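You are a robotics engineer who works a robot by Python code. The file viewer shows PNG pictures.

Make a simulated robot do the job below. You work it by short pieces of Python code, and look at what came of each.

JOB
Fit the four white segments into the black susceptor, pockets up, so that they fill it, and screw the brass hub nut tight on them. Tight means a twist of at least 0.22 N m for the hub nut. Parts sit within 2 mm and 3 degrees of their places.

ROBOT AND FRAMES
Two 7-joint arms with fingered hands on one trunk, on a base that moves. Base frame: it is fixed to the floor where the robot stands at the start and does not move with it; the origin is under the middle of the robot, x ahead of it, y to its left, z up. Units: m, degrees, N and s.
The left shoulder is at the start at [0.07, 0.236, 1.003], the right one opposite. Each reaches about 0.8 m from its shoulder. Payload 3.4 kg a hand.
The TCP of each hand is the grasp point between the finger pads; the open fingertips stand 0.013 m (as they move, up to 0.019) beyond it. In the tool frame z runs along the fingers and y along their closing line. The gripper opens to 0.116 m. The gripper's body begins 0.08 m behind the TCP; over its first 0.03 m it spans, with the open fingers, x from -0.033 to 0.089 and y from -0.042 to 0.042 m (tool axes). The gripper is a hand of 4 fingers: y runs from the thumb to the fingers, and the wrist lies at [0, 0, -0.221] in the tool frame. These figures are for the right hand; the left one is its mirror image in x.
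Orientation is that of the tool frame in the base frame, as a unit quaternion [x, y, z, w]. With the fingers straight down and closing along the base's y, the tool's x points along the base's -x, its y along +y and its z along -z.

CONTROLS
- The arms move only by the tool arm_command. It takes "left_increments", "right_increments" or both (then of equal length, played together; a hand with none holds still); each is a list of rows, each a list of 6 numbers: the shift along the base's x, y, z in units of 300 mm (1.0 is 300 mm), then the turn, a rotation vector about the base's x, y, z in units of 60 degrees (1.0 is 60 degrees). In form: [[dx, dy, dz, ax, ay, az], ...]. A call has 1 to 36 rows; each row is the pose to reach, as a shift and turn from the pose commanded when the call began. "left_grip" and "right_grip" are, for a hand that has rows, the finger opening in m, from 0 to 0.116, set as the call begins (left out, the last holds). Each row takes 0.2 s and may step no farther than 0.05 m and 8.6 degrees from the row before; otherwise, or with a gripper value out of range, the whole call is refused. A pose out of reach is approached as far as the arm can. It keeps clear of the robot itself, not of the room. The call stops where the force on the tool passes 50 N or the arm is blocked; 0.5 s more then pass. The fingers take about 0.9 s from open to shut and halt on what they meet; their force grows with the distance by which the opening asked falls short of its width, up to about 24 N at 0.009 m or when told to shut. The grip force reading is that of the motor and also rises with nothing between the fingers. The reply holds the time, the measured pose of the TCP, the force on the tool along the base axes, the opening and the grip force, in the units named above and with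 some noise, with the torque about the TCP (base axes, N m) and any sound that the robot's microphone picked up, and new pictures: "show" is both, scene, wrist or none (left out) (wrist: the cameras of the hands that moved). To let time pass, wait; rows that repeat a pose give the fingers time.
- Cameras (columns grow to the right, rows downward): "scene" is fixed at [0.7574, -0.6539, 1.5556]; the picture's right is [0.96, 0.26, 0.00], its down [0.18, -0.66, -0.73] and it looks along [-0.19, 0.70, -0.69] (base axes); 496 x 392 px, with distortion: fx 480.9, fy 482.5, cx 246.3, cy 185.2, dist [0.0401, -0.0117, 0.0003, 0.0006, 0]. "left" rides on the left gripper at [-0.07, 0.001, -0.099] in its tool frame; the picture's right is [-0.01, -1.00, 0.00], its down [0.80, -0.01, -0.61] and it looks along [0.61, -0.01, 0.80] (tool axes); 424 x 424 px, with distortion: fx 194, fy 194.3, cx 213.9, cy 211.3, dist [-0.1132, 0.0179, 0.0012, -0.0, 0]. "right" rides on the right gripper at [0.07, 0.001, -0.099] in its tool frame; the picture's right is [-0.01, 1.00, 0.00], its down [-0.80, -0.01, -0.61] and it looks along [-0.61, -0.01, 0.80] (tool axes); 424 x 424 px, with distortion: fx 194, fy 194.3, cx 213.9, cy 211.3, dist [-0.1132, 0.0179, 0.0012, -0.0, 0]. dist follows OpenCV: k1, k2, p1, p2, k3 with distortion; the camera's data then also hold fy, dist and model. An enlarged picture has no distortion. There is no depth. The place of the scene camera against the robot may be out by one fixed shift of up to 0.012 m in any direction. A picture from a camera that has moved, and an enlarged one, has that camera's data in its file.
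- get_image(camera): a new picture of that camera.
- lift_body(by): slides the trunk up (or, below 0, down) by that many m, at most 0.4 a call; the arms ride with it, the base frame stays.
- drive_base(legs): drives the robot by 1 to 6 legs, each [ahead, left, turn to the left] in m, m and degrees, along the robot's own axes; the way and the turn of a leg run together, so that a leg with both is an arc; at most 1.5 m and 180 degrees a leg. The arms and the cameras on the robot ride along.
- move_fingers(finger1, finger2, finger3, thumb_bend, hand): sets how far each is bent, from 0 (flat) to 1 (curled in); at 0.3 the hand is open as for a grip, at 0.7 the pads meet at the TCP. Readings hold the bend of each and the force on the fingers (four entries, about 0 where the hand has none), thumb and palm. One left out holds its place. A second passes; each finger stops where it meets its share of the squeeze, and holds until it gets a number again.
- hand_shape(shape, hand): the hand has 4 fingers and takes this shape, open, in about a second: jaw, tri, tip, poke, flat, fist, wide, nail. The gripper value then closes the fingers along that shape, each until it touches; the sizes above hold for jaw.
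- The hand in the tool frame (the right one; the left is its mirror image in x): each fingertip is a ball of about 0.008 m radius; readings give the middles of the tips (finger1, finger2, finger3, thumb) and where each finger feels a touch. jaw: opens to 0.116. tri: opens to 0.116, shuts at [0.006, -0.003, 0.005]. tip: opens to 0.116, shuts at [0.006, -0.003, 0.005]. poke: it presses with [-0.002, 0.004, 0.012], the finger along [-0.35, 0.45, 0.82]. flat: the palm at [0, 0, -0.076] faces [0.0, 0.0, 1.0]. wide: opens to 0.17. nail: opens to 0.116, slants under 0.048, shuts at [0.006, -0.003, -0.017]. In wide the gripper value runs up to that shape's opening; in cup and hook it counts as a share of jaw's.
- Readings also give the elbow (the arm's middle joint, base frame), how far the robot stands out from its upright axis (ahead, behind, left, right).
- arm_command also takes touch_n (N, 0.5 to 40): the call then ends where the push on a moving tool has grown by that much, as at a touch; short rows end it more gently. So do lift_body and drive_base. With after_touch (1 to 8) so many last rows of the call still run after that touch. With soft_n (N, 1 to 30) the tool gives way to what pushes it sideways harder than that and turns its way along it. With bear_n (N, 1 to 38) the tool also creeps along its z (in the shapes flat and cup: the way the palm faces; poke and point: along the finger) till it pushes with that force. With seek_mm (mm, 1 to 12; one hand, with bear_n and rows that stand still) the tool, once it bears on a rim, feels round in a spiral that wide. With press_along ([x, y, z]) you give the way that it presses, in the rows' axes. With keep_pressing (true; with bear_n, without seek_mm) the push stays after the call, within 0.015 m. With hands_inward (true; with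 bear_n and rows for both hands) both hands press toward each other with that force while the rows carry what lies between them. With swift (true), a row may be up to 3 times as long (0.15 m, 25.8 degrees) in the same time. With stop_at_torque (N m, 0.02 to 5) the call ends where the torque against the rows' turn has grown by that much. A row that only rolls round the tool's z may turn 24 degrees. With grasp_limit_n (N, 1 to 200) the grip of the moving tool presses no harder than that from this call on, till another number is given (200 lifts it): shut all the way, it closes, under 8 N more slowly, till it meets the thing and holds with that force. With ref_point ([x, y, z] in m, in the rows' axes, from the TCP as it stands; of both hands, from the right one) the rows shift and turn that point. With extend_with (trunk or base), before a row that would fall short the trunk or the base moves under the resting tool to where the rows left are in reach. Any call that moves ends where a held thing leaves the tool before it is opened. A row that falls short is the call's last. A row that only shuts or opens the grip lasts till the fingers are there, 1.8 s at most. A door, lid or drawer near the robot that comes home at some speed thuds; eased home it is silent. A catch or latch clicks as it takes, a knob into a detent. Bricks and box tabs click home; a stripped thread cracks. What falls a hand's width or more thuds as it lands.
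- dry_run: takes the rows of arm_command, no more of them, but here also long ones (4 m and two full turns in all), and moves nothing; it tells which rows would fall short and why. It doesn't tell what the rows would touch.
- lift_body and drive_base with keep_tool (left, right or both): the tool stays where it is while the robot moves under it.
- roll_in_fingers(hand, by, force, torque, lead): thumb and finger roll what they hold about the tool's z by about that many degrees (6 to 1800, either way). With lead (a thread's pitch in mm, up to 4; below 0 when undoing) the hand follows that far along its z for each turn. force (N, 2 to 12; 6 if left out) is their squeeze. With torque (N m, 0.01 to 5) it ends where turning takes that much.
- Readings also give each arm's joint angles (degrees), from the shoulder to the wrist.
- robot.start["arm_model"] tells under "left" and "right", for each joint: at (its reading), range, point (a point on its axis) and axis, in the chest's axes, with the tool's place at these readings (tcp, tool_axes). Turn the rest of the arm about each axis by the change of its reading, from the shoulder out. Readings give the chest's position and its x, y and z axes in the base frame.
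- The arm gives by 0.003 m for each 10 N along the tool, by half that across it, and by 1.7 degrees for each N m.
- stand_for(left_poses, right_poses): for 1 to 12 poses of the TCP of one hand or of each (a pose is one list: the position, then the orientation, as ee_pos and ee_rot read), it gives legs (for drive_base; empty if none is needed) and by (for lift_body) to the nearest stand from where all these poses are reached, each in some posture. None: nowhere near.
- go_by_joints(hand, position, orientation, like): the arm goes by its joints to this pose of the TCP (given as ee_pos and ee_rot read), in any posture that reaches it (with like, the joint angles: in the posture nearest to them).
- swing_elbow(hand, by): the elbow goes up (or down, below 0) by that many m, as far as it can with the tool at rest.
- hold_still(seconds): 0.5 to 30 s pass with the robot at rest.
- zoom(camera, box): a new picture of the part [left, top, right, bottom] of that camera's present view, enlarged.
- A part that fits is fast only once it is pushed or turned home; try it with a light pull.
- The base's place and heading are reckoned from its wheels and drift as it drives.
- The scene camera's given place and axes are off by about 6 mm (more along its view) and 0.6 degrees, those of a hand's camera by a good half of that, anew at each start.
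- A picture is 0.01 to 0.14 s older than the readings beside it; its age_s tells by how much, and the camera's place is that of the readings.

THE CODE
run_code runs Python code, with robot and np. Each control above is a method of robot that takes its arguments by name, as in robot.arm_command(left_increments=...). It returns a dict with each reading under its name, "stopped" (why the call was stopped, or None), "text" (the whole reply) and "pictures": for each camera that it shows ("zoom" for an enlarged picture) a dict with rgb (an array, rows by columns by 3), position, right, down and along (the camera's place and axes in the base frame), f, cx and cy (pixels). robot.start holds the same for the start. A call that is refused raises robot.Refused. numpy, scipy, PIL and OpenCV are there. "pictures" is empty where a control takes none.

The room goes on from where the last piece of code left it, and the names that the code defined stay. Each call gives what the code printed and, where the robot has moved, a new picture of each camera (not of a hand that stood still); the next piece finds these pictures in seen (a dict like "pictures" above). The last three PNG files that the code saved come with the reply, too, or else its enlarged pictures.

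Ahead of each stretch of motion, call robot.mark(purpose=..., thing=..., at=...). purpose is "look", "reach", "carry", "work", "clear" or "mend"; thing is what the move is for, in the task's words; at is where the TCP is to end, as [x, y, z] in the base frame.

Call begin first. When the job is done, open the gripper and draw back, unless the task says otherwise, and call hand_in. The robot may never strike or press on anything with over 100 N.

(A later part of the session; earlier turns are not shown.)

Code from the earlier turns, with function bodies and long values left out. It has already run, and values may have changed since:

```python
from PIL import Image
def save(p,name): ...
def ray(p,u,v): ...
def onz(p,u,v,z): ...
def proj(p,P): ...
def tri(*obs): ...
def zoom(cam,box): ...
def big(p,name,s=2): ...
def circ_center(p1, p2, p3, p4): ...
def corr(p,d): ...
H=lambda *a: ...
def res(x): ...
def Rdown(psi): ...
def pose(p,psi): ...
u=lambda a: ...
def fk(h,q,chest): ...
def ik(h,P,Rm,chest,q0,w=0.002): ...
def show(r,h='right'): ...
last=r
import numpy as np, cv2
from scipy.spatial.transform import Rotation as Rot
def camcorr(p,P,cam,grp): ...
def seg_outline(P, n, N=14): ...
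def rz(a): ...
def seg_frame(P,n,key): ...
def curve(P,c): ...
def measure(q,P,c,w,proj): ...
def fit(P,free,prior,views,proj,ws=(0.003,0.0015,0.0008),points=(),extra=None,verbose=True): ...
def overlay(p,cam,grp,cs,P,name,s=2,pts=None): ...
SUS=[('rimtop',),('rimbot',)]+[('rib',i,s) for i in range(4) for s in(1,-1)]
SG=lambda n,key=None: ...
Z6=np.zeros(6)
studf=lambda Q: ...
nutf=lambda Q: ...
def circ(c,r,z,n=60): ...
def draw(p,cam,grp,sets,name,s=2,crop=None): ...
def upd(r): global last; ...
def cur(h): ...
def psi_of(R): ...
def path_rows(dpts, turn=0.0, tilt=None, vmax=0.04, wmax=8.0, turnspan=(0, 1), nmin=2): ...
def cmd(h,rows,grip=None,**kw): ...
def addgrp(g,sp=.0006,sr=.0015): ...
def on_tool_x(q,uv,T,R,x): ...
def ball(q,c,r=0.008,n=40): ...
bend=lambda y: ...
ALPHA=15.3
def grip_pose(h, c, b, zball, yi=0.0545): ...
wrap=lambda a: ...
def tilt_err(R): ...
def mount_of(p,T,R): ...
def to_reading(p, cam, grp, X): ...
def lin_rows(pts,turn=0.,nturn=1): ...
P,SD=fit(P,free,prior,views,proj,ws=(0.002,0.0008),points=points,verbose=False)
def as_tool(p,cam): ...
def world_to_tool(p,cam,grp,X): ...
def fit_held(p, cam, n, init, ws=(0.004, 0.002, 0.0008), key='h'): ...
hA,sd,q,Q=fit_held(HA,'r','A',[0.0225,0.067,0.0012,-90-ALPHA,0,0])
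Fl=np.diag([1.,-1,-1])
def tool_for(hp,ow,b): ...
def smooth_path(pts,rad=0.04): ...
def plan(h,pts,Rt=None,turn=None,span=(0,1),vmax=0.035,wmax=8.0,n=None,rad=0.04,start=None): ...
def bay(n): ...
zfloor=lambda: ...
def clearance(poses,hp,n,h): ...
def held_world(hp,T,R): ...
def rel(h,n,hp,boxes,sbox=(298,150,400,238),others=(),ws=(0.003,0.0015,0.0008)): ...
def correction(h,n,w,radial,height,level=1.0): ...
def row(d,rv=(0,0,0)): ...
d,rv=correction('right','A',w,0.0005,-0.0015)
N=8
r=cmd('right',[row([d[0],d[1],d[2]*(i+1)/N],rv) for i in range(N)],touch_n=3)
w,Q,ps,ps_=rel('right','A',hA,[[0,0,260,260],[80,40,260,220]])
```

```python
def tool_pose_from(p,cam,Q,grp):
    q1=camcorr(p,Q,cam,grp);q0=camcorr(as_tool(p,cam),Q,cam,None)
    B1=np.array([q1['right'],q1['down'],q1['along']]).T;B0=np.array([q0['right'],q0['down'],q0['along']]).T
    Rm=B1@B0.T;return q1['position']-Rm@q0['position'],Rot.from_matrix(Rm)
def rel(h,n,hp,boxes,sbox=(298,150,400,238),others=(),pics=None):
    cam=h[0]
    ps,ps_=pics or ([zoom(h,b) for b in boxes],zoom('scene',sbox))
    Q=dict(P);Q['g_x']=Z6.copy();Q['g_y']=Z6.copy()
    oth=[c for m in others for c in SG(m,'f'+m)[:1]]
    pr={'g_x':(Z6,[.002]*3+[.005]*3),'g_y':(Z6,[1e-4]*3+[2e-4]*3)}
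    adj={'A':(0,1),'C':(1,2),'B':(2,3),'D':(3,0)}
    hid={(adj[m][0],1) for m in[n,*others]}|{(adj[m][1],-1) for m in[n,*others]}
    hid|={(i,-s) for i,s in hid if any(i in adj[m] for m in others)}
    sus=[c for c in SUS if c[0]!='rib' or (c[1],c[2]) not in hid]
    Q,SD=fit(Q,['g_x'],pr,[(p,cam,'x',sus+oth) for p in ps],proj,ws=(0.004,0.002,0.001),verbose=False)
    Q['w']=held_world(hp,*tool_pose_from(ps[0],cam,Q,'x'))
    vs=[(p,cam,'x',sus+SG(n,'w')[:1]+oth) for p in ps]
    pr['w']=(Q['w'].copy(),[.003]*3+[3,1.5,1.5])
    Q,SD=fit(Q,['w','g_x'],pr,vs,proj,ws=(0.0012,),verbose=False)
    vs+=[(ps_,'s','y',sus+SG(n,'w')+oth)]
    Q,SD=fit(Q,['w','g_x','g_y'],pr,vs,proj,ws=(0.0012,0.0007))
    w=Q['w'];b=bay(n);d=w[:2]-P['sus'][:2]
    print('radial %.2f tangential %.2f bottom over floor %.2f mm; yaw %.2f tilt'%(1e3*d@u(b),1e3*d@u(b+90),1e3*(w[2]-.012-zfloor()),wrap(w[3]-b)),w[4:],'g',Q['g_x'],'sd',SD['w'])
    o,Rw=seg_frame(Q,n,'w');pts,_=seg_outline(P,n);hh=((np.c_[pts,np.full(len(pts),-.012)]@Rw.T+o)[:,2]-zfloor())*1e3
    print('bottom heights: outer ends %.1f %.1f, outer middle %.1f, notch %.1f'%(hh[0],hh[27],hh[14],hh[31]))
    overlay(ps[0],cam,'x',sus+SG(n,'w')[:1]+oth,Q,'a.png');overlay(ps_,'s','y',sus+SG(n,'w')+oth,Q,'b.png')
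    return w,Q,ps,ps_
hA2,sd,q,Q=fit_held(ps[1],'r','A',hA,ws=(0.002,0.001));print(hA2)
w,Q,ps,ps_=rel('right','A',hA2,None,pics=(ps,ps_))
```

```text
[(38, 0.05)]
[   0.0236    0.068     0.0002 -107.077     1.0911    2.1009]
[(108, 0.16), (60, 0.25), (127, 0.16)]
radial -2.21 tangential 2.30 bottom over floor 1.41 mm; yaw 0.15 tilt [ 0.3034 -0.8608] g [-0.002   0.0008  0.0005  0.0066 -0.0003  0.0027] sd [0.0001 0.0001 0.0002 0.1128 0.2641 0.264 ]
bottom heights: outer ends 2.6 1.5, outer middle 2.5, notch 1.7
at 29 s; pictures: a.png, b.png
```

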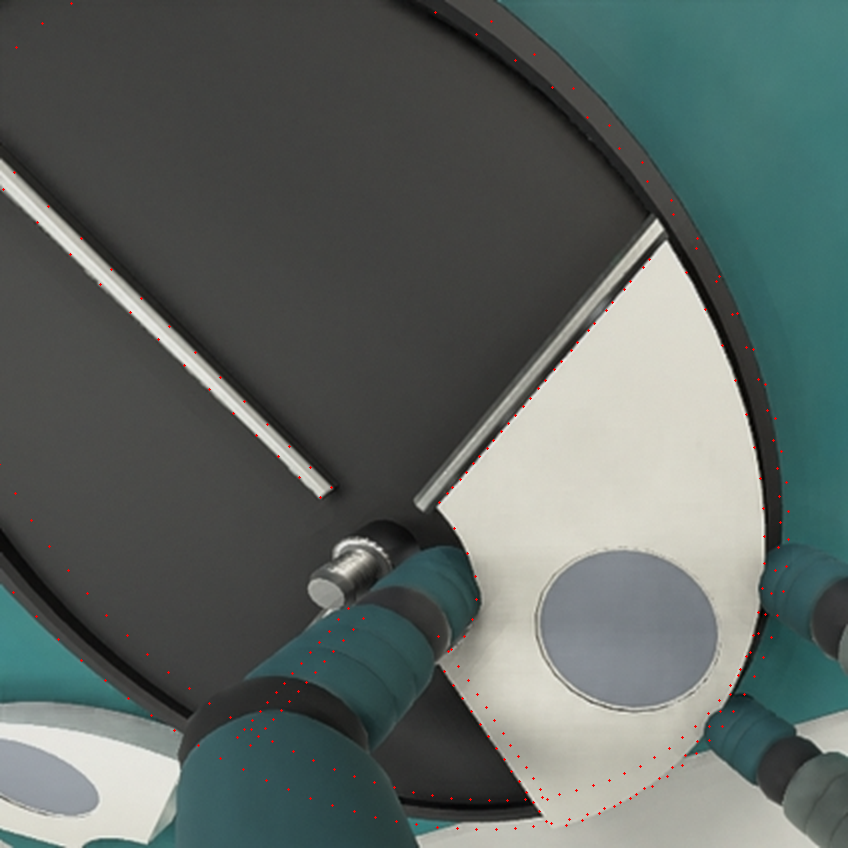

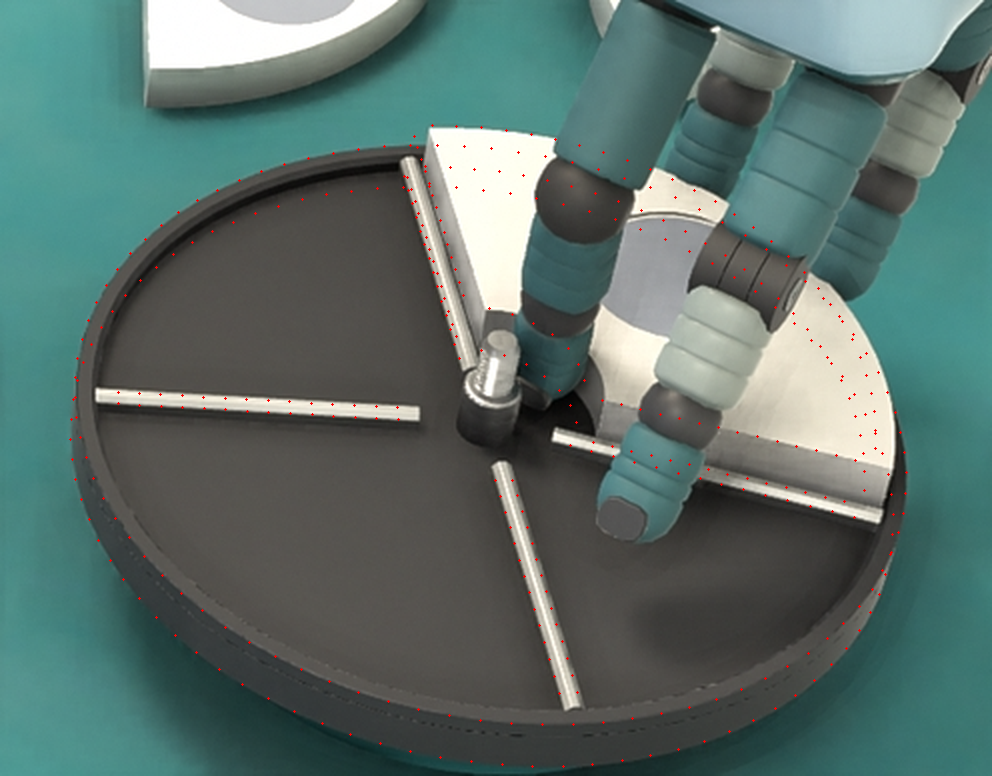

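```python
def drawQ(p,cam,grp,Q,sets,name,s=2):
    q=camcorr(p,Q,cam,grp);im=np.array(Image.fromarray(p['rgb']).resize((p['rgb'].shape[1]*s,p['rgb'].shape[0]*s),Image.LANCZOS))
    cols=[(255,0,0),(0,255,0),(0,128,255),(255,0,255),(255,160,0),(0,255,255)]
    for i,X in enumerate(sets):
        X=X[(X-q['position'])@q['along']>0.02]
        for a in proj(q,X):
            if np.abs(a).max()<5000: cv2.circle(im,tuple(np.round((a+0.5)*s-0.5).astype(int).tolist()),2,cols[i%6],-1)
    Image.fromarray(im).save(name)
c=P['sus'];zt=c[2]+P['rim'][1]
sets=[np.vstack([curve(P,('rib',i,s))[0] for i in range(4) for s in(1,-1)]),circ(c,.085,zt,120),circ(c,.003,P['studz'][0],16),circ(c,.081,zt-.0015,120),circ(c,.006,zfloor(),16)]
drawQ(ps[0],'r','x',Q,sets,'a.png')
drawQ(ps[0],'r',None,Q,sets,'b.png')
big(zoom('scene',[332,155,400,215]),'c.png')
```

```text
at 29 s; pictures: a.png, b.png, c.png
```

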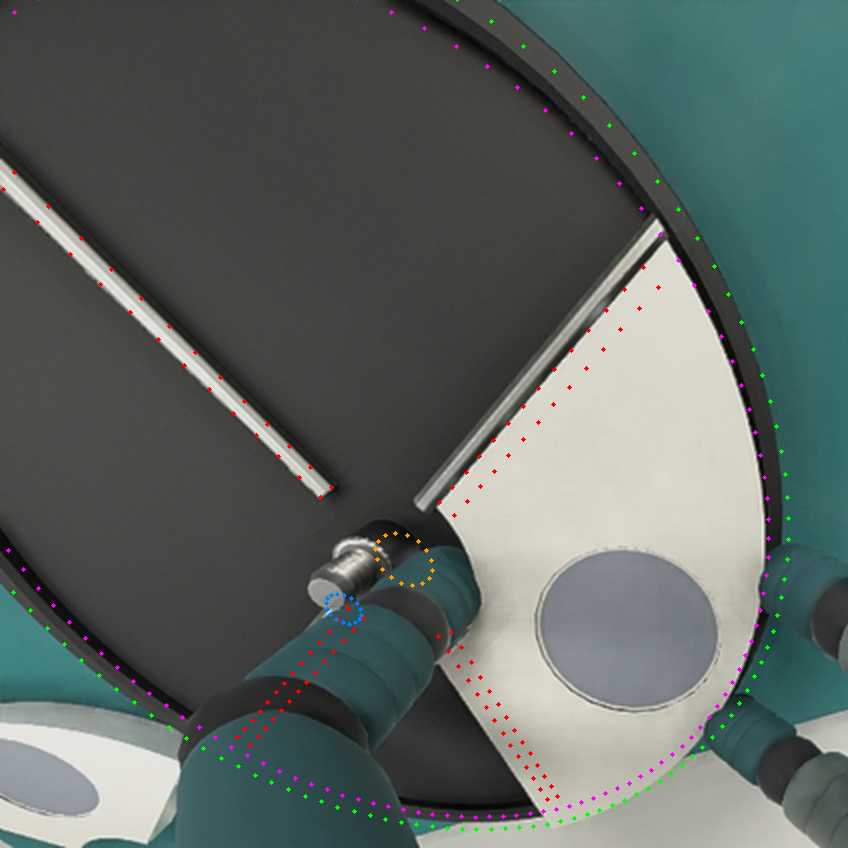

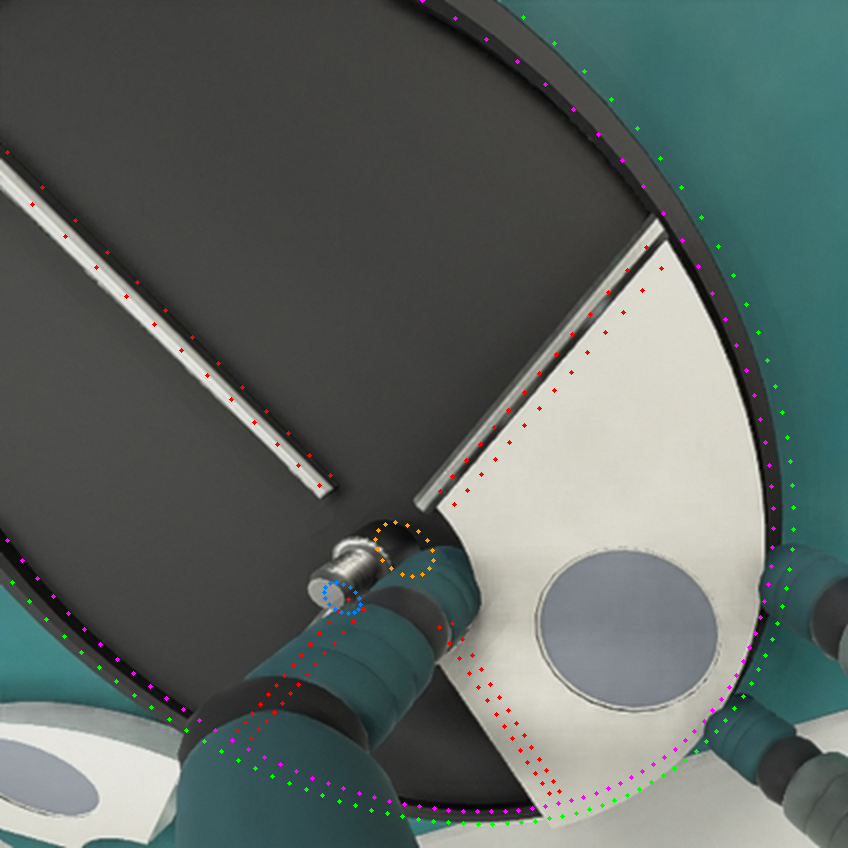

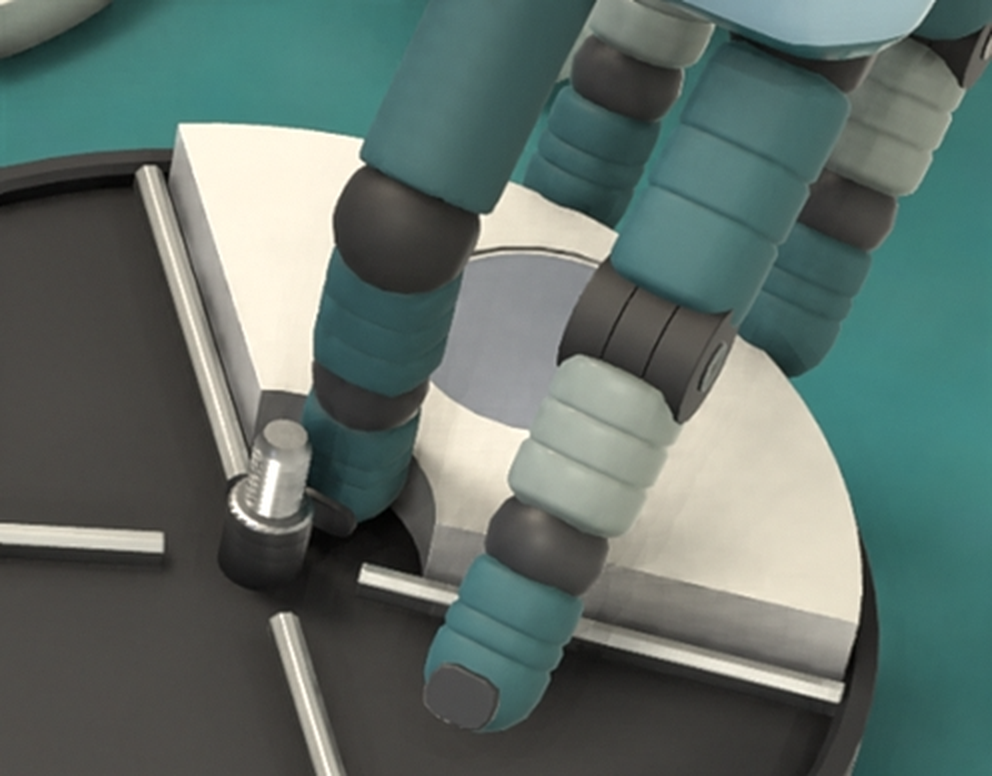

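```python
def rel(h,n,hp,boxes,sbox=(298,150,400,238),others=(),pics=None,stud=None):
    cam=h[0]
    ps,ps_=pics or ([zoom(h,b) for b in boxes],zoom('scene',sbox))
    Q=dict(P);Q['g_x']=Z6.copy();Q['g_y']=Z6.copy()
    oth=[c for m in others for c in SG(m,'f'+m)[:1]]
    pr={'g_x':(Z6,[.003]*3+[.004]*3),'g_y':(Z6,[1e-4]*3+[2e-4]*3)}
    adj={'A':(0,1),'C':(1,2),'B':(2,3),'D':(3,0)}
    hid={i for m in[n,*others] for i in adj[m]}
    sus=[c for c in SUS if c[0]!='rib' or c[1] not in hid]
    pts=[(ps[0],cam,'x',studf,H(*stud),0.5)] if stud else []
    Q,SD=fit(Q,['g_x'],pr,[(p,cam,'x',SUS[:2]) for p in ps],proj,ws=(0.006,0.003),verbose=False,points=pts)
    Q,SD=fit(Q,['g_x'],pr,[(p,cam,'x',sus+oth) for p in ps],proj,ws=(0.002,0.001),verbose=False,points=pts)
    Q['w']=held_world(hp,*tool_pose_from(ps[0],cam,Q,'x'))
    vs=[(p,cam,'x',sus+SG(n,'w')[:1]+oth) for p in ps]
    pr['w']=(Q['w'].copy(),[.003]*3+[3,1.5,1.5])
    Q,SD=fit(Q,['w','g_x'],pr,vs,proj,ws=(0.0012,),verbose=False,points=pts)
    vs+=[(ps_,'s','y',sus+SG(n,'w')+oth)]
    Q,SD=fit(Q,['w','g_x','g_y'],pr,vs,proj,ws=(0.0012,0.0007),points=pts)
    w=Q['w'];b=bay(n);d=w[:2]-P['sus'][:2]
    print('radial %.2f tangential %.2f bottom over floor %.2f mm; yaw %.2f tilt'%(1e3*d@u(b),1e3*d@u(b+90),1e3*(w[2]-.012-zfloor()),wrap(w[3]-b)),w[4:],'g',Q['g_x'],'sd',SD['w'])
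    o,Rw=seg_frame(Q,n,'w');pts,_=seg_outline(P,n);hh=((np.c_[pts,np.full(len(pts),-.012)]@Rw.T+o)[:,2]-zfloor())*1e3
    print('bottom heights: outer ends %.1f %.1f, outer middle %.1f, notch %.1f'%(hh[0],hh[27],hh[14],hh[31]))
    c=P['sus'];zt=c[2]+P['rim'][1]
    sets=[np.vstack([curve(P,('rib',i,s))[0] for i in range(4) for s in(1,-1)]),circ(c,.085,zt,120),circ(c,.003,P['studz'][0],16),curve(Q,('top',n,'w'))[0]]+[curve(Q,k)[0] for k in oth]
    drawQ(ps[0],cam,'x',Q,sets,'a.png');drawQ(ps_,'s','y',Q,sets,'b.png')
    return w,Q,ps,ps_
w,Q,ps,ps_=rel('right','A',hA2,None,pics=(ps,ps_))
```

```text
[(107, 0.12), (56, 0.13), (120, 0.14)]
radial 0.42 tangential -0.39 bottom over floor 1.25 mm; yaw 0.07 tilt [ 0.1753 -0.5569] g [ 0.0017  0.0019 -0.0003 -0.0001 -0.0011  0.0013] sd [0.0001 0.0001 0.0002 0.1125 0.1848 0.1857]
bottom heights: outer ends 2.0 1.3, outer middle 1.9, notch 1.4
at 29 s; pictures: a.png, b.png
```

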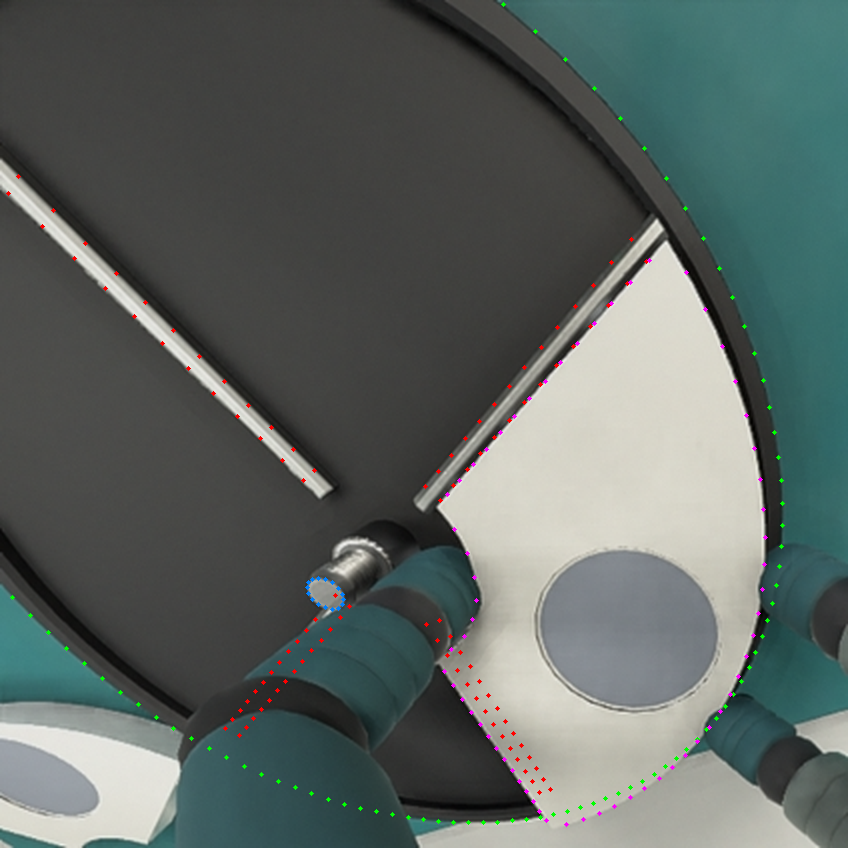

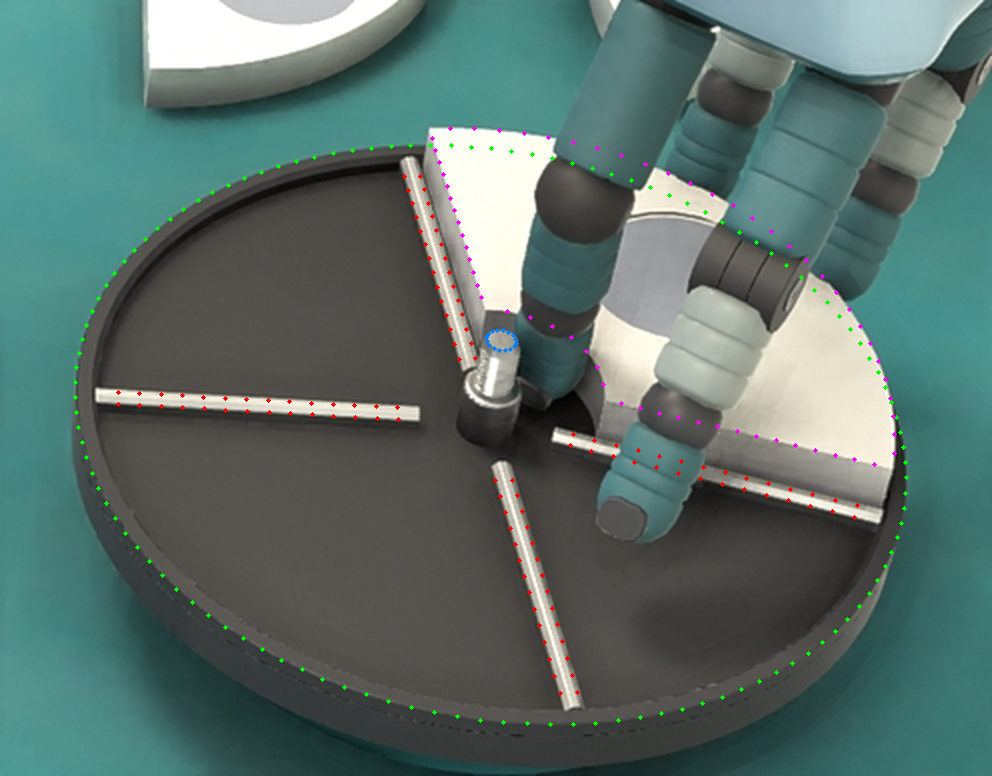

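```python
robot.mark(purpose='clear',thing='white segment (114 degrees)',at=[0.816,0.047,0.98])
r=upd(robot.move_fingers(hand='right',thumb_bend=0.385,finger1=0.575,finger2=0.655));show(r)
big(zoom('scene',[332,155,400,215]),'c.png')
```

```text
time_s 30.2
stopped None
right_ee_pos [0.8179, 0.0472, 0.9448]
right_ee_rot [0.183, 0.983, 0.012, -0.015]
right_wrist_force [0.9, 1.6, 1.8]
right_moment [-0.03, 0.06, -0.06]
right_opening 0.0644
right_gripper_force 1.3
right_shape fingers
right_bend [0.58, 0.66, 0.0, 0.38]
right_finger forces [0.0, 0.0, 0.1, 0.0, 2.8, 0.0]
right_fingertips [[0.0187, 0.0257, 0.0065], [-0.0189, 0.015, 0.0031], [-0.0192, -0.0919, -0.0106], [0.0192, -0.0536, 0.0048]]
right_joint angles [100.8, -10.4, -117.8, 41.4, -58.1, 79.0, 157.1]
  | right_touch: [-, -, -, [0.0223, -0.0587, 0.0048]]
  | robot x, y, heading: [0.2621, -0.0033, 0.1]
  | chest position: [0.2645, 0.0008, 1.1741]
at 30 s; pictures: scene, right, c.png
```

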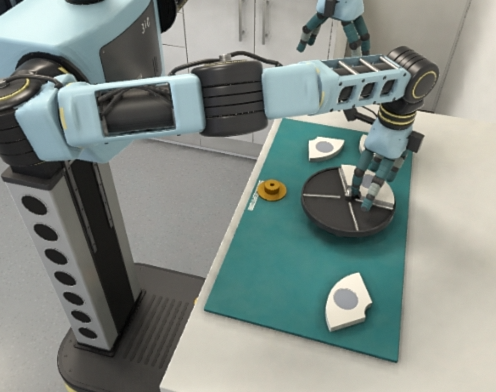

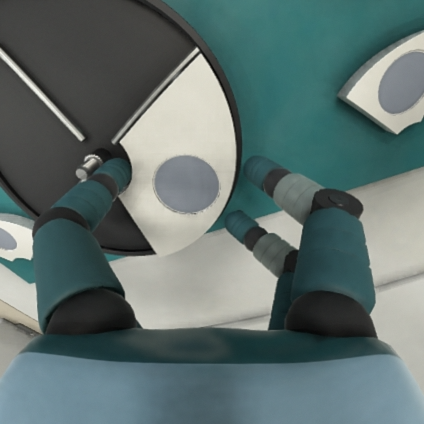

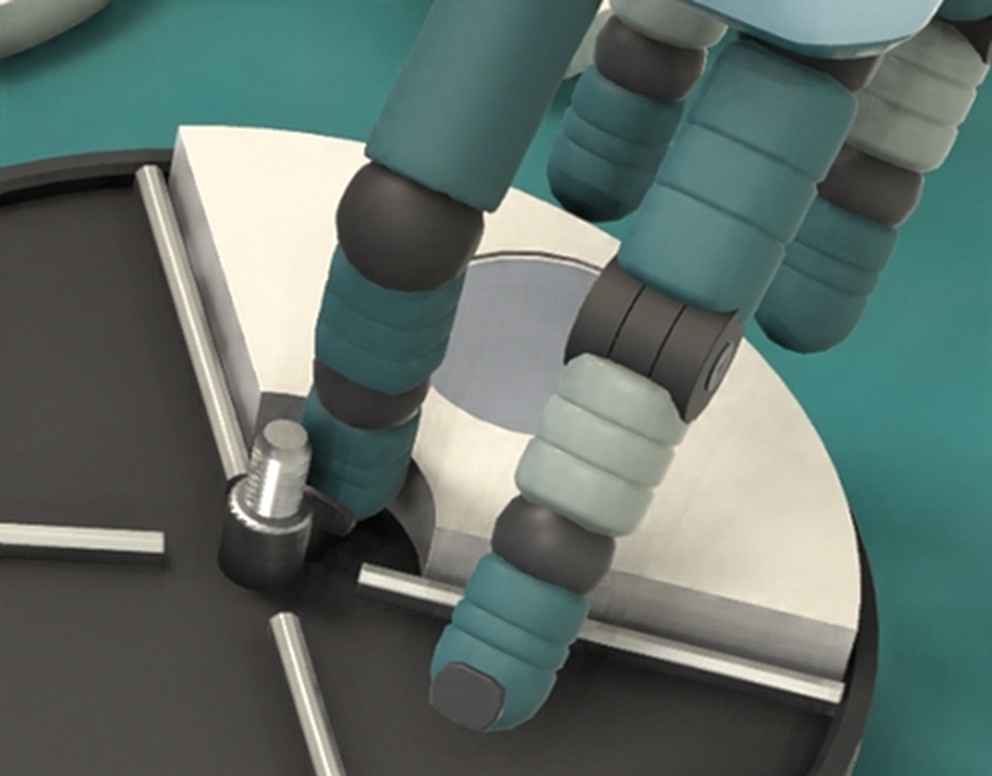

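```python
w,Q,ps,ps_=rel('right','A',hA2-np.array([0,0,0.001,0,0,0]),[[0,0,260,260],[80,40,260,270]])
```

```text
[(119, 0.09), (95, 0.09), (124, 0.16)]
radial 0.73 tangential -0.27 bottom over floor 0.52 mm; yaw 0.06 tilt [0.0588 0.0235] g [ 0.0012  0.0002 -0.001   0.0012 -0.0014  0.0019] sd [0.0001 0.0001 0.0002 0.107  0.1647 0.1606]
bottom heights: outer ends 0.5 0.6, outer middle 0.6, notch 0.5
at 30 s; pictures: a.png, b.png
```

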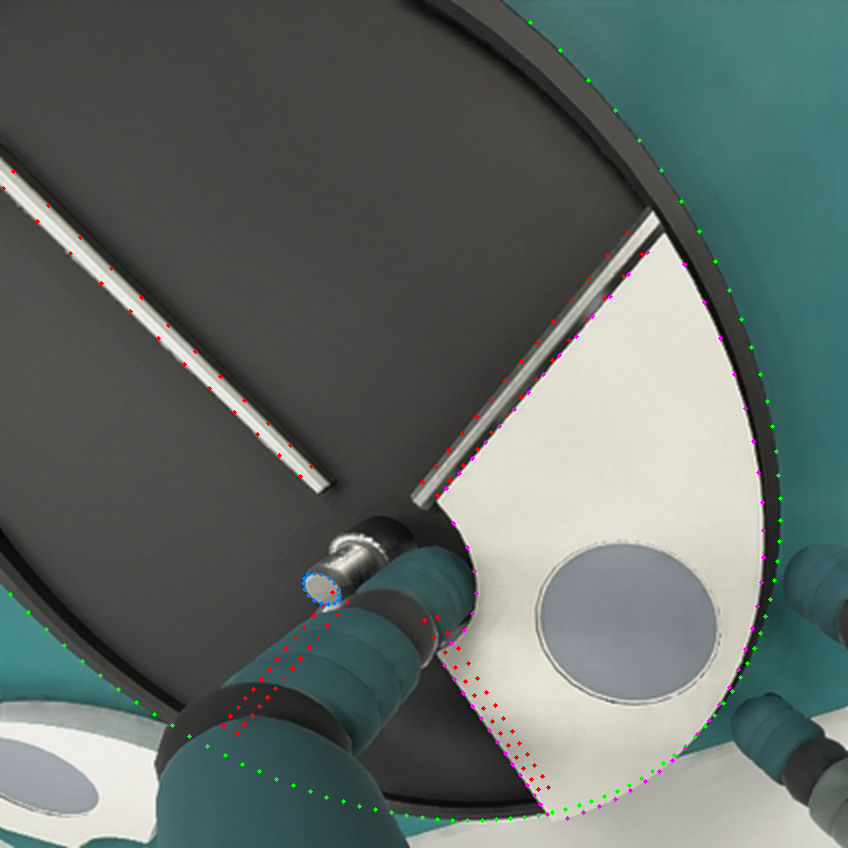

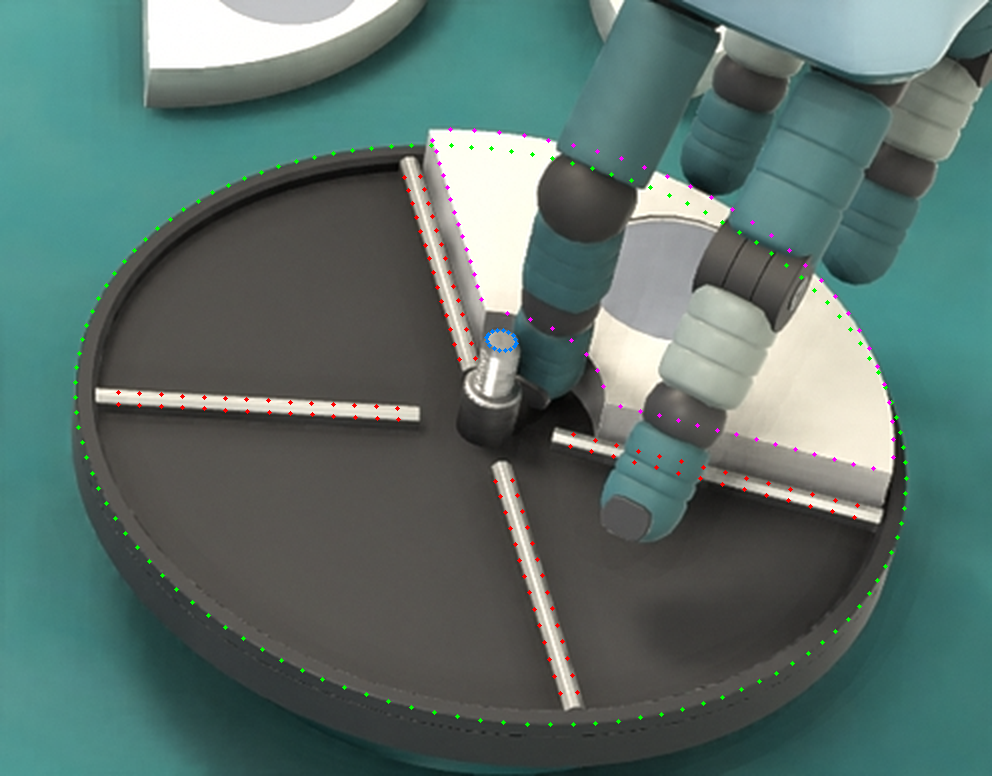

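```python
P['fA']=w.copy()
zfloor=lambda:P['sus'][2]+P['rim'][1]-0.0033
def hover_pose(h,n,up=0.014,yi=0.0535):
    return grip_pose(h,P['s'+n],P['s'+n][2],P['ztop'][0]+0.008+up,yi)
def lift_then(h,outdir,pts,Rt,turn=None,span=(0.1,0.9),vmax=0.035):
    p0,R0=cur(h);o=np.array([*(0.0008*u(outdir)),0])
    pre=[o*0.7+[0,0,0.002],o+[0,0,0.007],o+[0,0,0.016]]
    rows,poses=plan(h,[np.array([*(p0+o)[:2],1.0])]+pts,Rt,turn=turn,span=span,vmax=vmax,start=(p0+pre[-1],R0),rad=0.025)
    rows=[row(x) for x in pre]+[list(np.array(r_)+np.r_[pre[-1]/0.3,0,0,0]) for r_ in rows]
    return [[float(v) for v in r_] for r_ in rows],poses
T,psi=hover_pose('right','B');print(T,psi)
rows,poses=lift_then('right',bay('A'),[[T[0],T[1],1.0],T],Rdown(psi),turn=111,span=(0.13,0.88))
for pos,Rk in poses[:8]: print(pos,round(psi_of(Rk)),(pos+Rk.apply(last['right_fingertips'][3])))
print(len(rows),robot.dry_run(right_increments=rows)['text'])
robot.mark(purpose='reach',thing='white segment (98 degrees)',at=[float(T[0]),float(T[1]),0.902])
r=cmd('right',rows);show(r)
```

```text
[ 0.7807 -0.1957  0.9288] 180.25373991614325
[0.8184 0.0478 0.9692] 69 [0.7811 0.0049 0.9641]
[0.8175 0.0422 0.9931] 69 [ 0.7802 -0.0007  0.988 ]
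[0.8144 0.0218 1.    ] 74 [ 0.7812 -0.0245  0.9949]
[0.8117 0.0045 1.    ] 82 [ 0.785  -0.0458  0.9949]
[ 0.809  -0.0128  1.    ] 90 [ 0.7893 -0.0662  0.9949]
[ 0.8063 -0.0301  1.    ] 97 [ 0.794  -0.0856  0.995 ]
[ 0.8037 -0.0474  1.    ] 105 [ 0.7989 -0.1041  0.995 ]
[ 0.801  -0.0646  1.    ] 113 [ 0.8038 -0.1215  0.995 ]
22 every row is in reach
right fingertips at the last pose, as now bent (base frame): [[0.755, -0.215, 0.921], [0.765, -0.177, 0.925], [0.871, -0.177, 0.939], [0.834, -0.215, 0.923]]
time_s 36.0
stopped None
right_ee_pos [0.7795, -0.1951, 0.9269]
right_ee_rot [0.708, -0.706, 0.0, -0.002]
right_wrist_force [1.1, 0.6, -0.2]
right_moment [-0.05, 0.01, -0.01]
right_opening 0.0652
right_gripper_force 0.0
right_shape fingers
right_bend [0.57, 0.65, 0.0, 0.38]
right_finger forces [0.0, 0.0, 0.1, 0.0, 0.0, 0.0]
right_fingertips [[0.019, 0.0258, 0.0048], [-0.0196, 0.0153, 0.0042], [-0.0192, -0.0919, -0.0106], [0.0176, -0.0543, 0.0051]]
right_joint angles [105.8, 40.0, -115.3, 90.8, -77.9, 74.7, 46.5]
  | right joints allow a turn about the tool's z of: [130.0, -220.0]
  | robot x, y, heading: [0.2621, -0.0033, 0.1]
  | chest position: [0.2647, -0.0006, 1.173]
at 36 s; pictures: scene, right
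```

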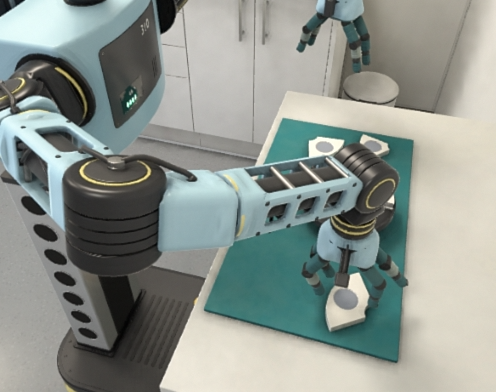

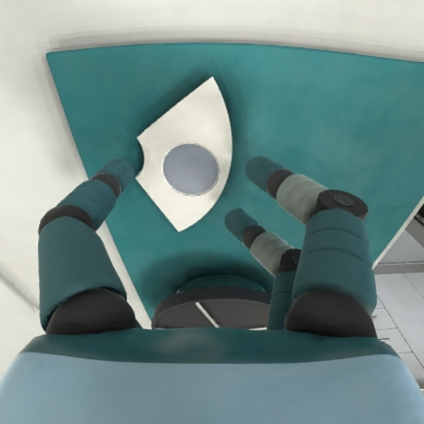

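```python
def seg_in_tool(h,n,box,ws=(0.005,0.002,0.0008),name='a.png'):
    T,R=cur(h);cam=h[0];p=zoom(h,box)
    ot=Fl@R.inv().apply(np.array([*P['s'+n][:2],P['ztop'][0]])-T);Rh=Fl@R.inv().as_matrix()@rz(P['s'+n][2])
    b=np.degrees(np.arctan2(Rh[1,0],Rh[0,0]));rv=np.degrees(Rot.from_matrix(Rh@rz(-b)).as_rotvec()[:2])
    init=np.array([*ot,b,*rv])
    q=as_tool(p,cam);q['position']=Fl@q['position']
    for k in('right','down','along'):q[k]=Fl@q[k]
    Q=dict(P);Q['h']=init.copy()
    Q,SD=fit(Q,['h'],{'h':(init,[.005]*3+[3,.3,.3])},[(q,cam,None,SG(n,'h'))],proj,ws=ws)
    print('expected',init,'found',Q['h'])
    tips=np.array(last[h+'_fingertips'])@Fl
    print('tip radii',np.linalg.norm(tips[:,:2]-Q['h'][:2],axis=1))
    qq=camcorr(q,Q,cam,None)
    drawQ(q,cam,None,Q,[curve(Q,('top',n,'h'))[0]]+[ball(qq,t) for t in tips],name)
    return Q['h'],p
def descend(h,hp,want,wantyaw,ztop_t=0.0012):
    # bring the arc centre to `want` (upright tool frame), then feel for the mat
    T,R=cur(h);turn=wrap(hp[3]-wantyaw)
    ow=T+R.apply(Fl@hp[:3]);R2=Rot.from_rotvec(tilt_err(R))*Rot.from_rotvec([0,0,np.radians(turn)])*R
    T2=ow-R2.apply(Fl@np.array([*want,ztop_t]));d=T2-T;rv=(R2*R.inv()).as_rotvec();print('d',d,np.degrees(rv))
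    zs=list(np.linspace(0,d[2]+0.004,5)[1:])+list(d[2]+np.arange(0.003,-0.0041,-0.001))
    return [row([d[0],d[1],z],rv) for z in zs]
hB,p=seg_in_tool('right','B',[85,50,280,250])
rows=descend('right',hB,(0.0222,0.0672),-90-ALPHA)
```

```text
[(45, 0.03)]
expected [   0.0233    0.0682   -0.0253 -105.2085   -0.1623   -0.1619] found [   0.0223    0.0687   -0.0246 -105.2545   -0.1554   -0.177 ]
tip radii [0.0946 0.0939 0.0475 0.0151]
d [ 0.0016 -0.0001 -0.0257] [-0.1622  0.1619  0.0455]
at 36 s; pictures: a.png
```

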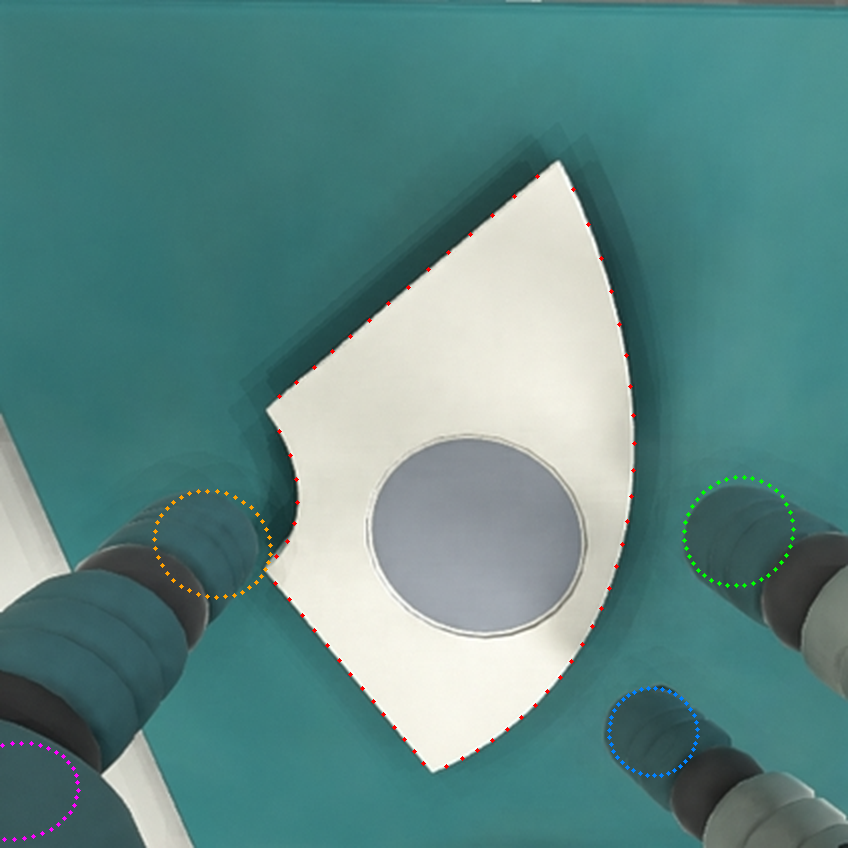

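```python
r=cmd('right',rows,touch_n=2.0);show(r)
hB,p=seg_in_tool('right','B',[75,50,280,255])
```

```text
time_s 38.9
stopped stopped in row 12 (right hand): the force on the tool changed by as much as was asked; the commanded pose now lies on the row's line, as far along as the tool got
right_ee_pos [0.7818, -0.1951, 0.9014]
right_ee_rot [0.708, -0.706, -0.003, 0.002]
right_wrist_force [-0.7, -1.0, 2.3]
right_moment [-0.01, 0.03, -0.01]
right_opening 0.0675
right_gripper_force 0.8
right_shape fingers
right_bend [0.56, 0.65, 0.0, 0.38]
right_finger forces [0.0, 1.4, 0.0, 0.0, 0.0, 0.1]
right_fingertips [[0.0187, 0.029, 0.0046], [-0.019, 0.0148, 0.005], [-0.0192, -0.0919, -0.0106], [0.0176, -0.0543, 0.0051]]
right_joint angles [102.8, 38.7, -116.0, 88.8, -78.9, 72.7, 46.0]
  | right_touch: [-, [-0.0172, 0.0155, 0.0137], -, -]
  | right joints allow a turn about the tool's z of: [130.0, -210.0]
  | robot x, y, heading: [0.2621, -0.0033, 0.1]
  | chest position: [0.2646, -0.0005, 1.1729]
  | stopped in row 12 (right hand): the force on the tool changed by as much as was asked; the commanded pose now lies on the row's line, as far along as the tool got
[(46, 0.05)]
expected [   0.0232    0.066     0.0009 -105.2084    0.4051   -0.0816] found [   0.0222    0.0665    0.0009 -105.3365    0.4786   -0.1295]
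tip radii [0.0956 0.0912 0.0486 0.0131]
at 39 s; pictures: scene, right, a.png
```

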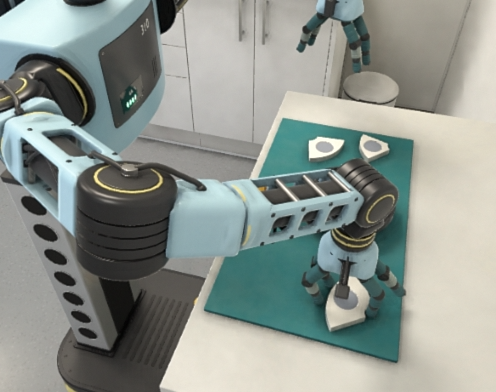

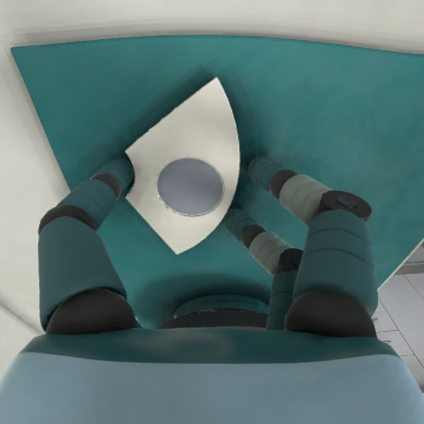

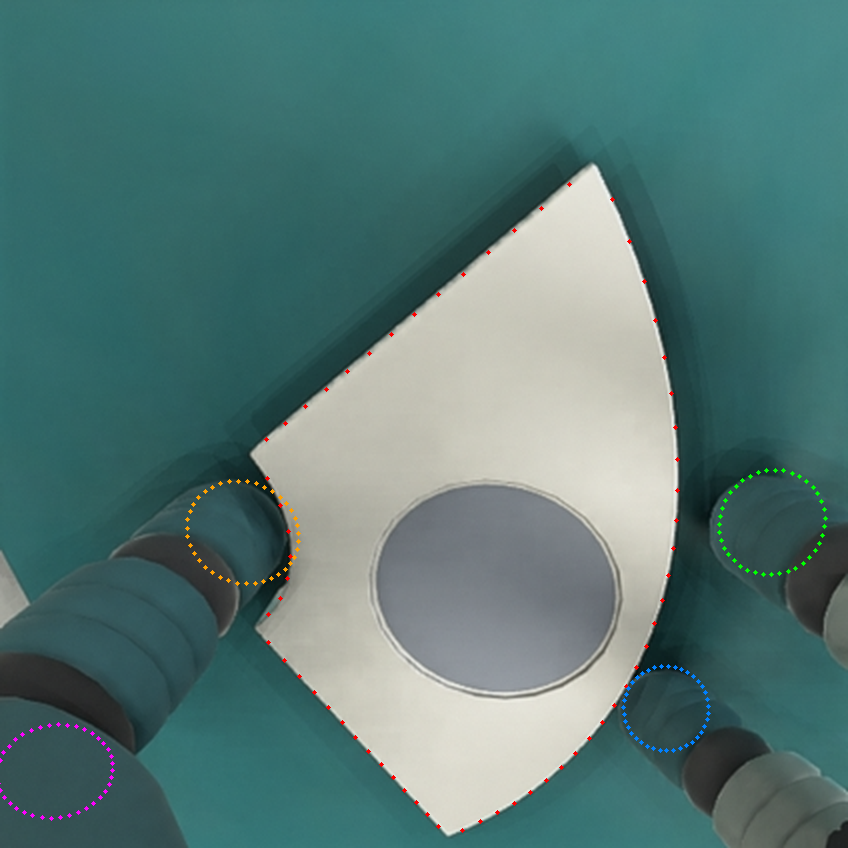

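```python
r=upd(robot.move_fingers(hand='right',thumb_bend=0.43,finger1=0.72,finger2=0.76));show(r)
assert min(r['right_finger forces'][i] for i in(0,1,4))>0.7
robot.mark(purpose='carry',thing='white segment (98 degrees)',at=[0.76,-0.08,0.944])
r=cmd('right',lin_rows([[0,0,.003],[0,0,.009],[0,0,.017],[0,0,.025]]));show(r)
HB=zoom('right',[75,50,280,260]);hB,sd,q,Q=fit_held(HB,'r','B',hB);print(hB)
overlay(q,'r',None,SG('B','h')[:1],Q,'a.png')
```

```text
time_s 40.1
stopped None
right_ee_pos [0.7809, -0.1949, 0.9022]
right_ee_rot [0.707, -0.707, -0.004, 0.005]
right_wrist_force [-1.3, -0.1, 2.7]
right_moment [-0.08, 0.16, -0.05]
right_opening 0.0571
right_gripper_force 7.0
right_shape fingers
right_bend [0.58, 0.66, 0.0, 0.44]
right_finger forces [4.9, 4.2, 0.0, 0.0, 5.1, 0.0]
right_fingertips [[0.019, 0.025, 0.006], [-0.019, 0.013, 0.0049], [-0.0192, -0.0919, -0.0106], [0.0198, -0.0475, 0.0053]]
right_joint angles [102.8, 38.5, -116.0, 88.5, -78.7, 73.0, 45.9]
  | right_touch: [[0.0178, 0.0258, 0.013], [-0.0161, 0.0079, 0.0052], -, [0.0173, -0.0407, 0.0056]]
  | robot x, y, heading: [0.2621, -0.0033, 0.1]
  | chest position: [0.2635, -0.0009, 1.1719]
time_s 41.6
stopped None
right_ee_pos [0.7806, -0.1954, 0.9275]
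right_ee_rot [0.708, -0.706, -0.003, 0.002]
right_wrist_force [1.2, -0.6, -0.3]
right_moment [-0.01, 0.0, 0.01]
right_opening 0.0571
right_gripper_force 3.6
right_shape fingers
right_bend [0.59, 0.68, 0.0, 0.41]
right_finger forces [1.4, 2.2, 0.0, 0.2, 3.5, 0.0]
right_fingertips [[0.0194, 0.023, 0.0056], [-0.0189, 0.0121, 0.0037], [-0.0192, -0.0919, -0.0106], [0.0201, -0.0485, 0.0049]]
right_joint angles [105.2, 39.6, -114.6, 89.7, -77.7, 75.6, 46.0]
  | right_touch: [[0.0186, 0.0156, 0.0065], [-0.0152, 0.006, 0.0032], -, [0.0173, -0.0426, 0.0049]]
  | right joints allow a turn about the tool's z of: [130.0, -210.0]
  | robot x, y, heading: [0.2621, -0.0033, 0.1]
  | chest position: [0.2645, -0.0014, 1.1731]
[(57, 0.05)]
[   0.0243    0.0645    0.0008 -107.3264    2.72      4.2213]
at 42 s; pictures: scene, right, a.png
```

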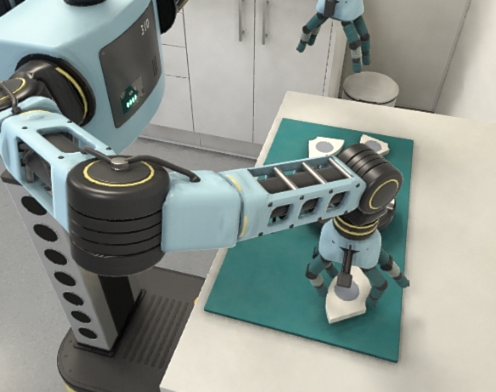

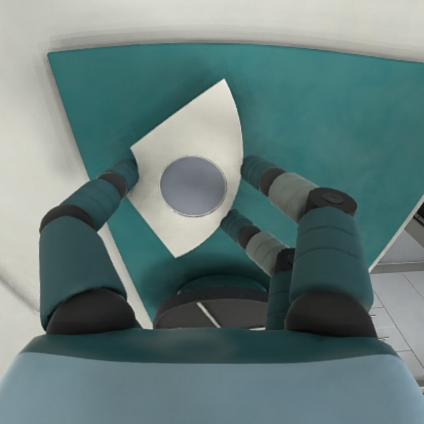

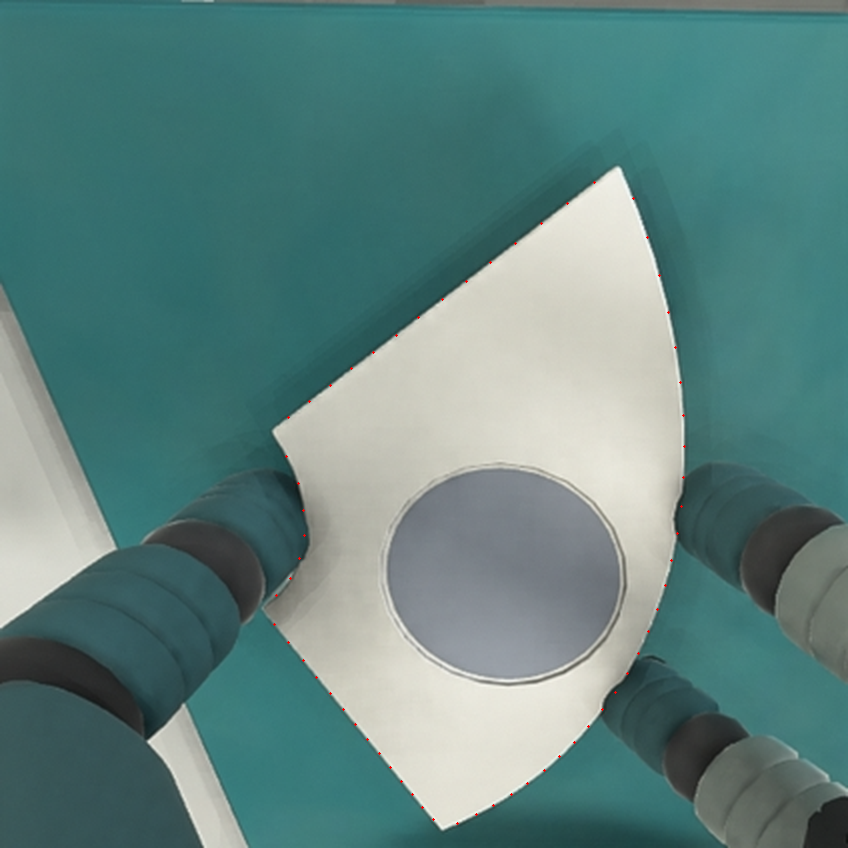

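```python
b=bay('B');T,Rt=tool_for(hB,[*(P['sus'][:2]+0.005*u(b)),zfloor()+0.012+0.013],b);print(b,T,psi_of(Rt),np.degrees(tilt_err(Rt)))
p0,_=cur('right')
rowsR,poses=plan('right',[[p0[0],p0[1],0.992],[T[0],T[1],0.992],T],Rt,span=(0.1,0.85),vmax=0.025)
print(len(rowsR),clearance(poses,hB,'B','right'))
print(robot.dry_run(right_increments=rowsR)['text'])
```

```text
239.93110940849525 [ 0.7309 -0.0696  0.9553] -102.84276632343114 [3.5795 3.5129 0.    ]
14 [(-13, 145), (4, 144), (20, 138), (34, 128), (44, 114), (47, 98), (47, 80), (47, 53), (47, 27), (46, 6), (44, 26), (33, 26), (16, 22), (10, 22)]
every row is in reach
right fingertips at the last pose, as now bent (base frame): [[0.745, -0.097, 0.951], [0.711, -0.078, 0.949], [0.733, 0.024, 0.96], [0.761, -0.027, 0.949]]
at 42 s; pictures: scene
```

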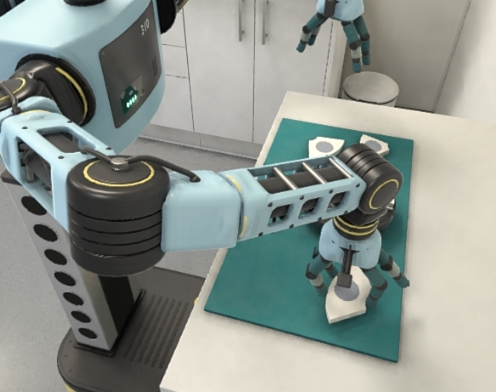

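```python
r=cmd('right',rowsR);show(r)
p=zoom('right',[75,50,280,260]);hB,sd,q,Q=fit_held(p,'r','B',hB,ws=(0.002,0.001));print(hB)
w,Q,ps,ps_=rel('right','B',hB,[[0,0,260,260],[80,40,260,270]],others=['A'])
```

```text
time_s 44.9
stopped None
right_ee_pos [0.7318, -0.0689, 0.9551]
right_ee_rot [0.993, -0.109, 0.033, 0.026]
right_wrist_force [-0.2, 0.9, -0.1]
right_moment [-0.05, -0.01, 0.0]
right_opening 0.0564
right_gripper_force 6.1
right_shape fingers
right_bend [0.59, 0.67, 0.0, 0.43]
right_finger forces [2.7, 3.5, 0.0, 0.0, 6.2, 0.0]
right_fingertips [[0.0181, 0.0241, 0.0067], [-0.0192, 0.0129, 0.0038], [-0.0192, -0.0919, -0.0106], [0.0178, -0.0463, 0.0036]]
right_joint angles [106.0, 24.9, -107.5, 97.9, -81.6, 79.7, -7.0]
  | right_touch: [[0.0191, 0.0171, 0.0072], [-0.0161, 0.0078, 0.0042], -, [0.0162, -0.0416, 0.0051]]
  | right joints allow a turn about the tool's z of: [180.0, -160.0]
  | robot x, y, heading: [0.2621, -0.0033, 0.1]
  | chest position: [0.2646, -0.0005, 1.1702]
[(37, 0.06)]
[   0.0236    0.0632    0.0019 -106.8614    4.3984    4.6679]
[(79, 0.06), (62, 0.08), (83, 0.08)]
radial 7.73 tangential 2.02 bottom over floor 12.90 mm; yaw 0.66 tilt [1.4584 0.2609] g [ 0.0007 -0.0014  0.0012 -0.0016  0.0021  0.0008] sd [0.0001 0.0001 0.0003 0.1173 0.2329 0.217 ]
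bottom heights: outer ends 12.7 10.8, outer middle 11.3, notch 12.5
at 45 s; pictures: scene, right, a.png, b.png
```

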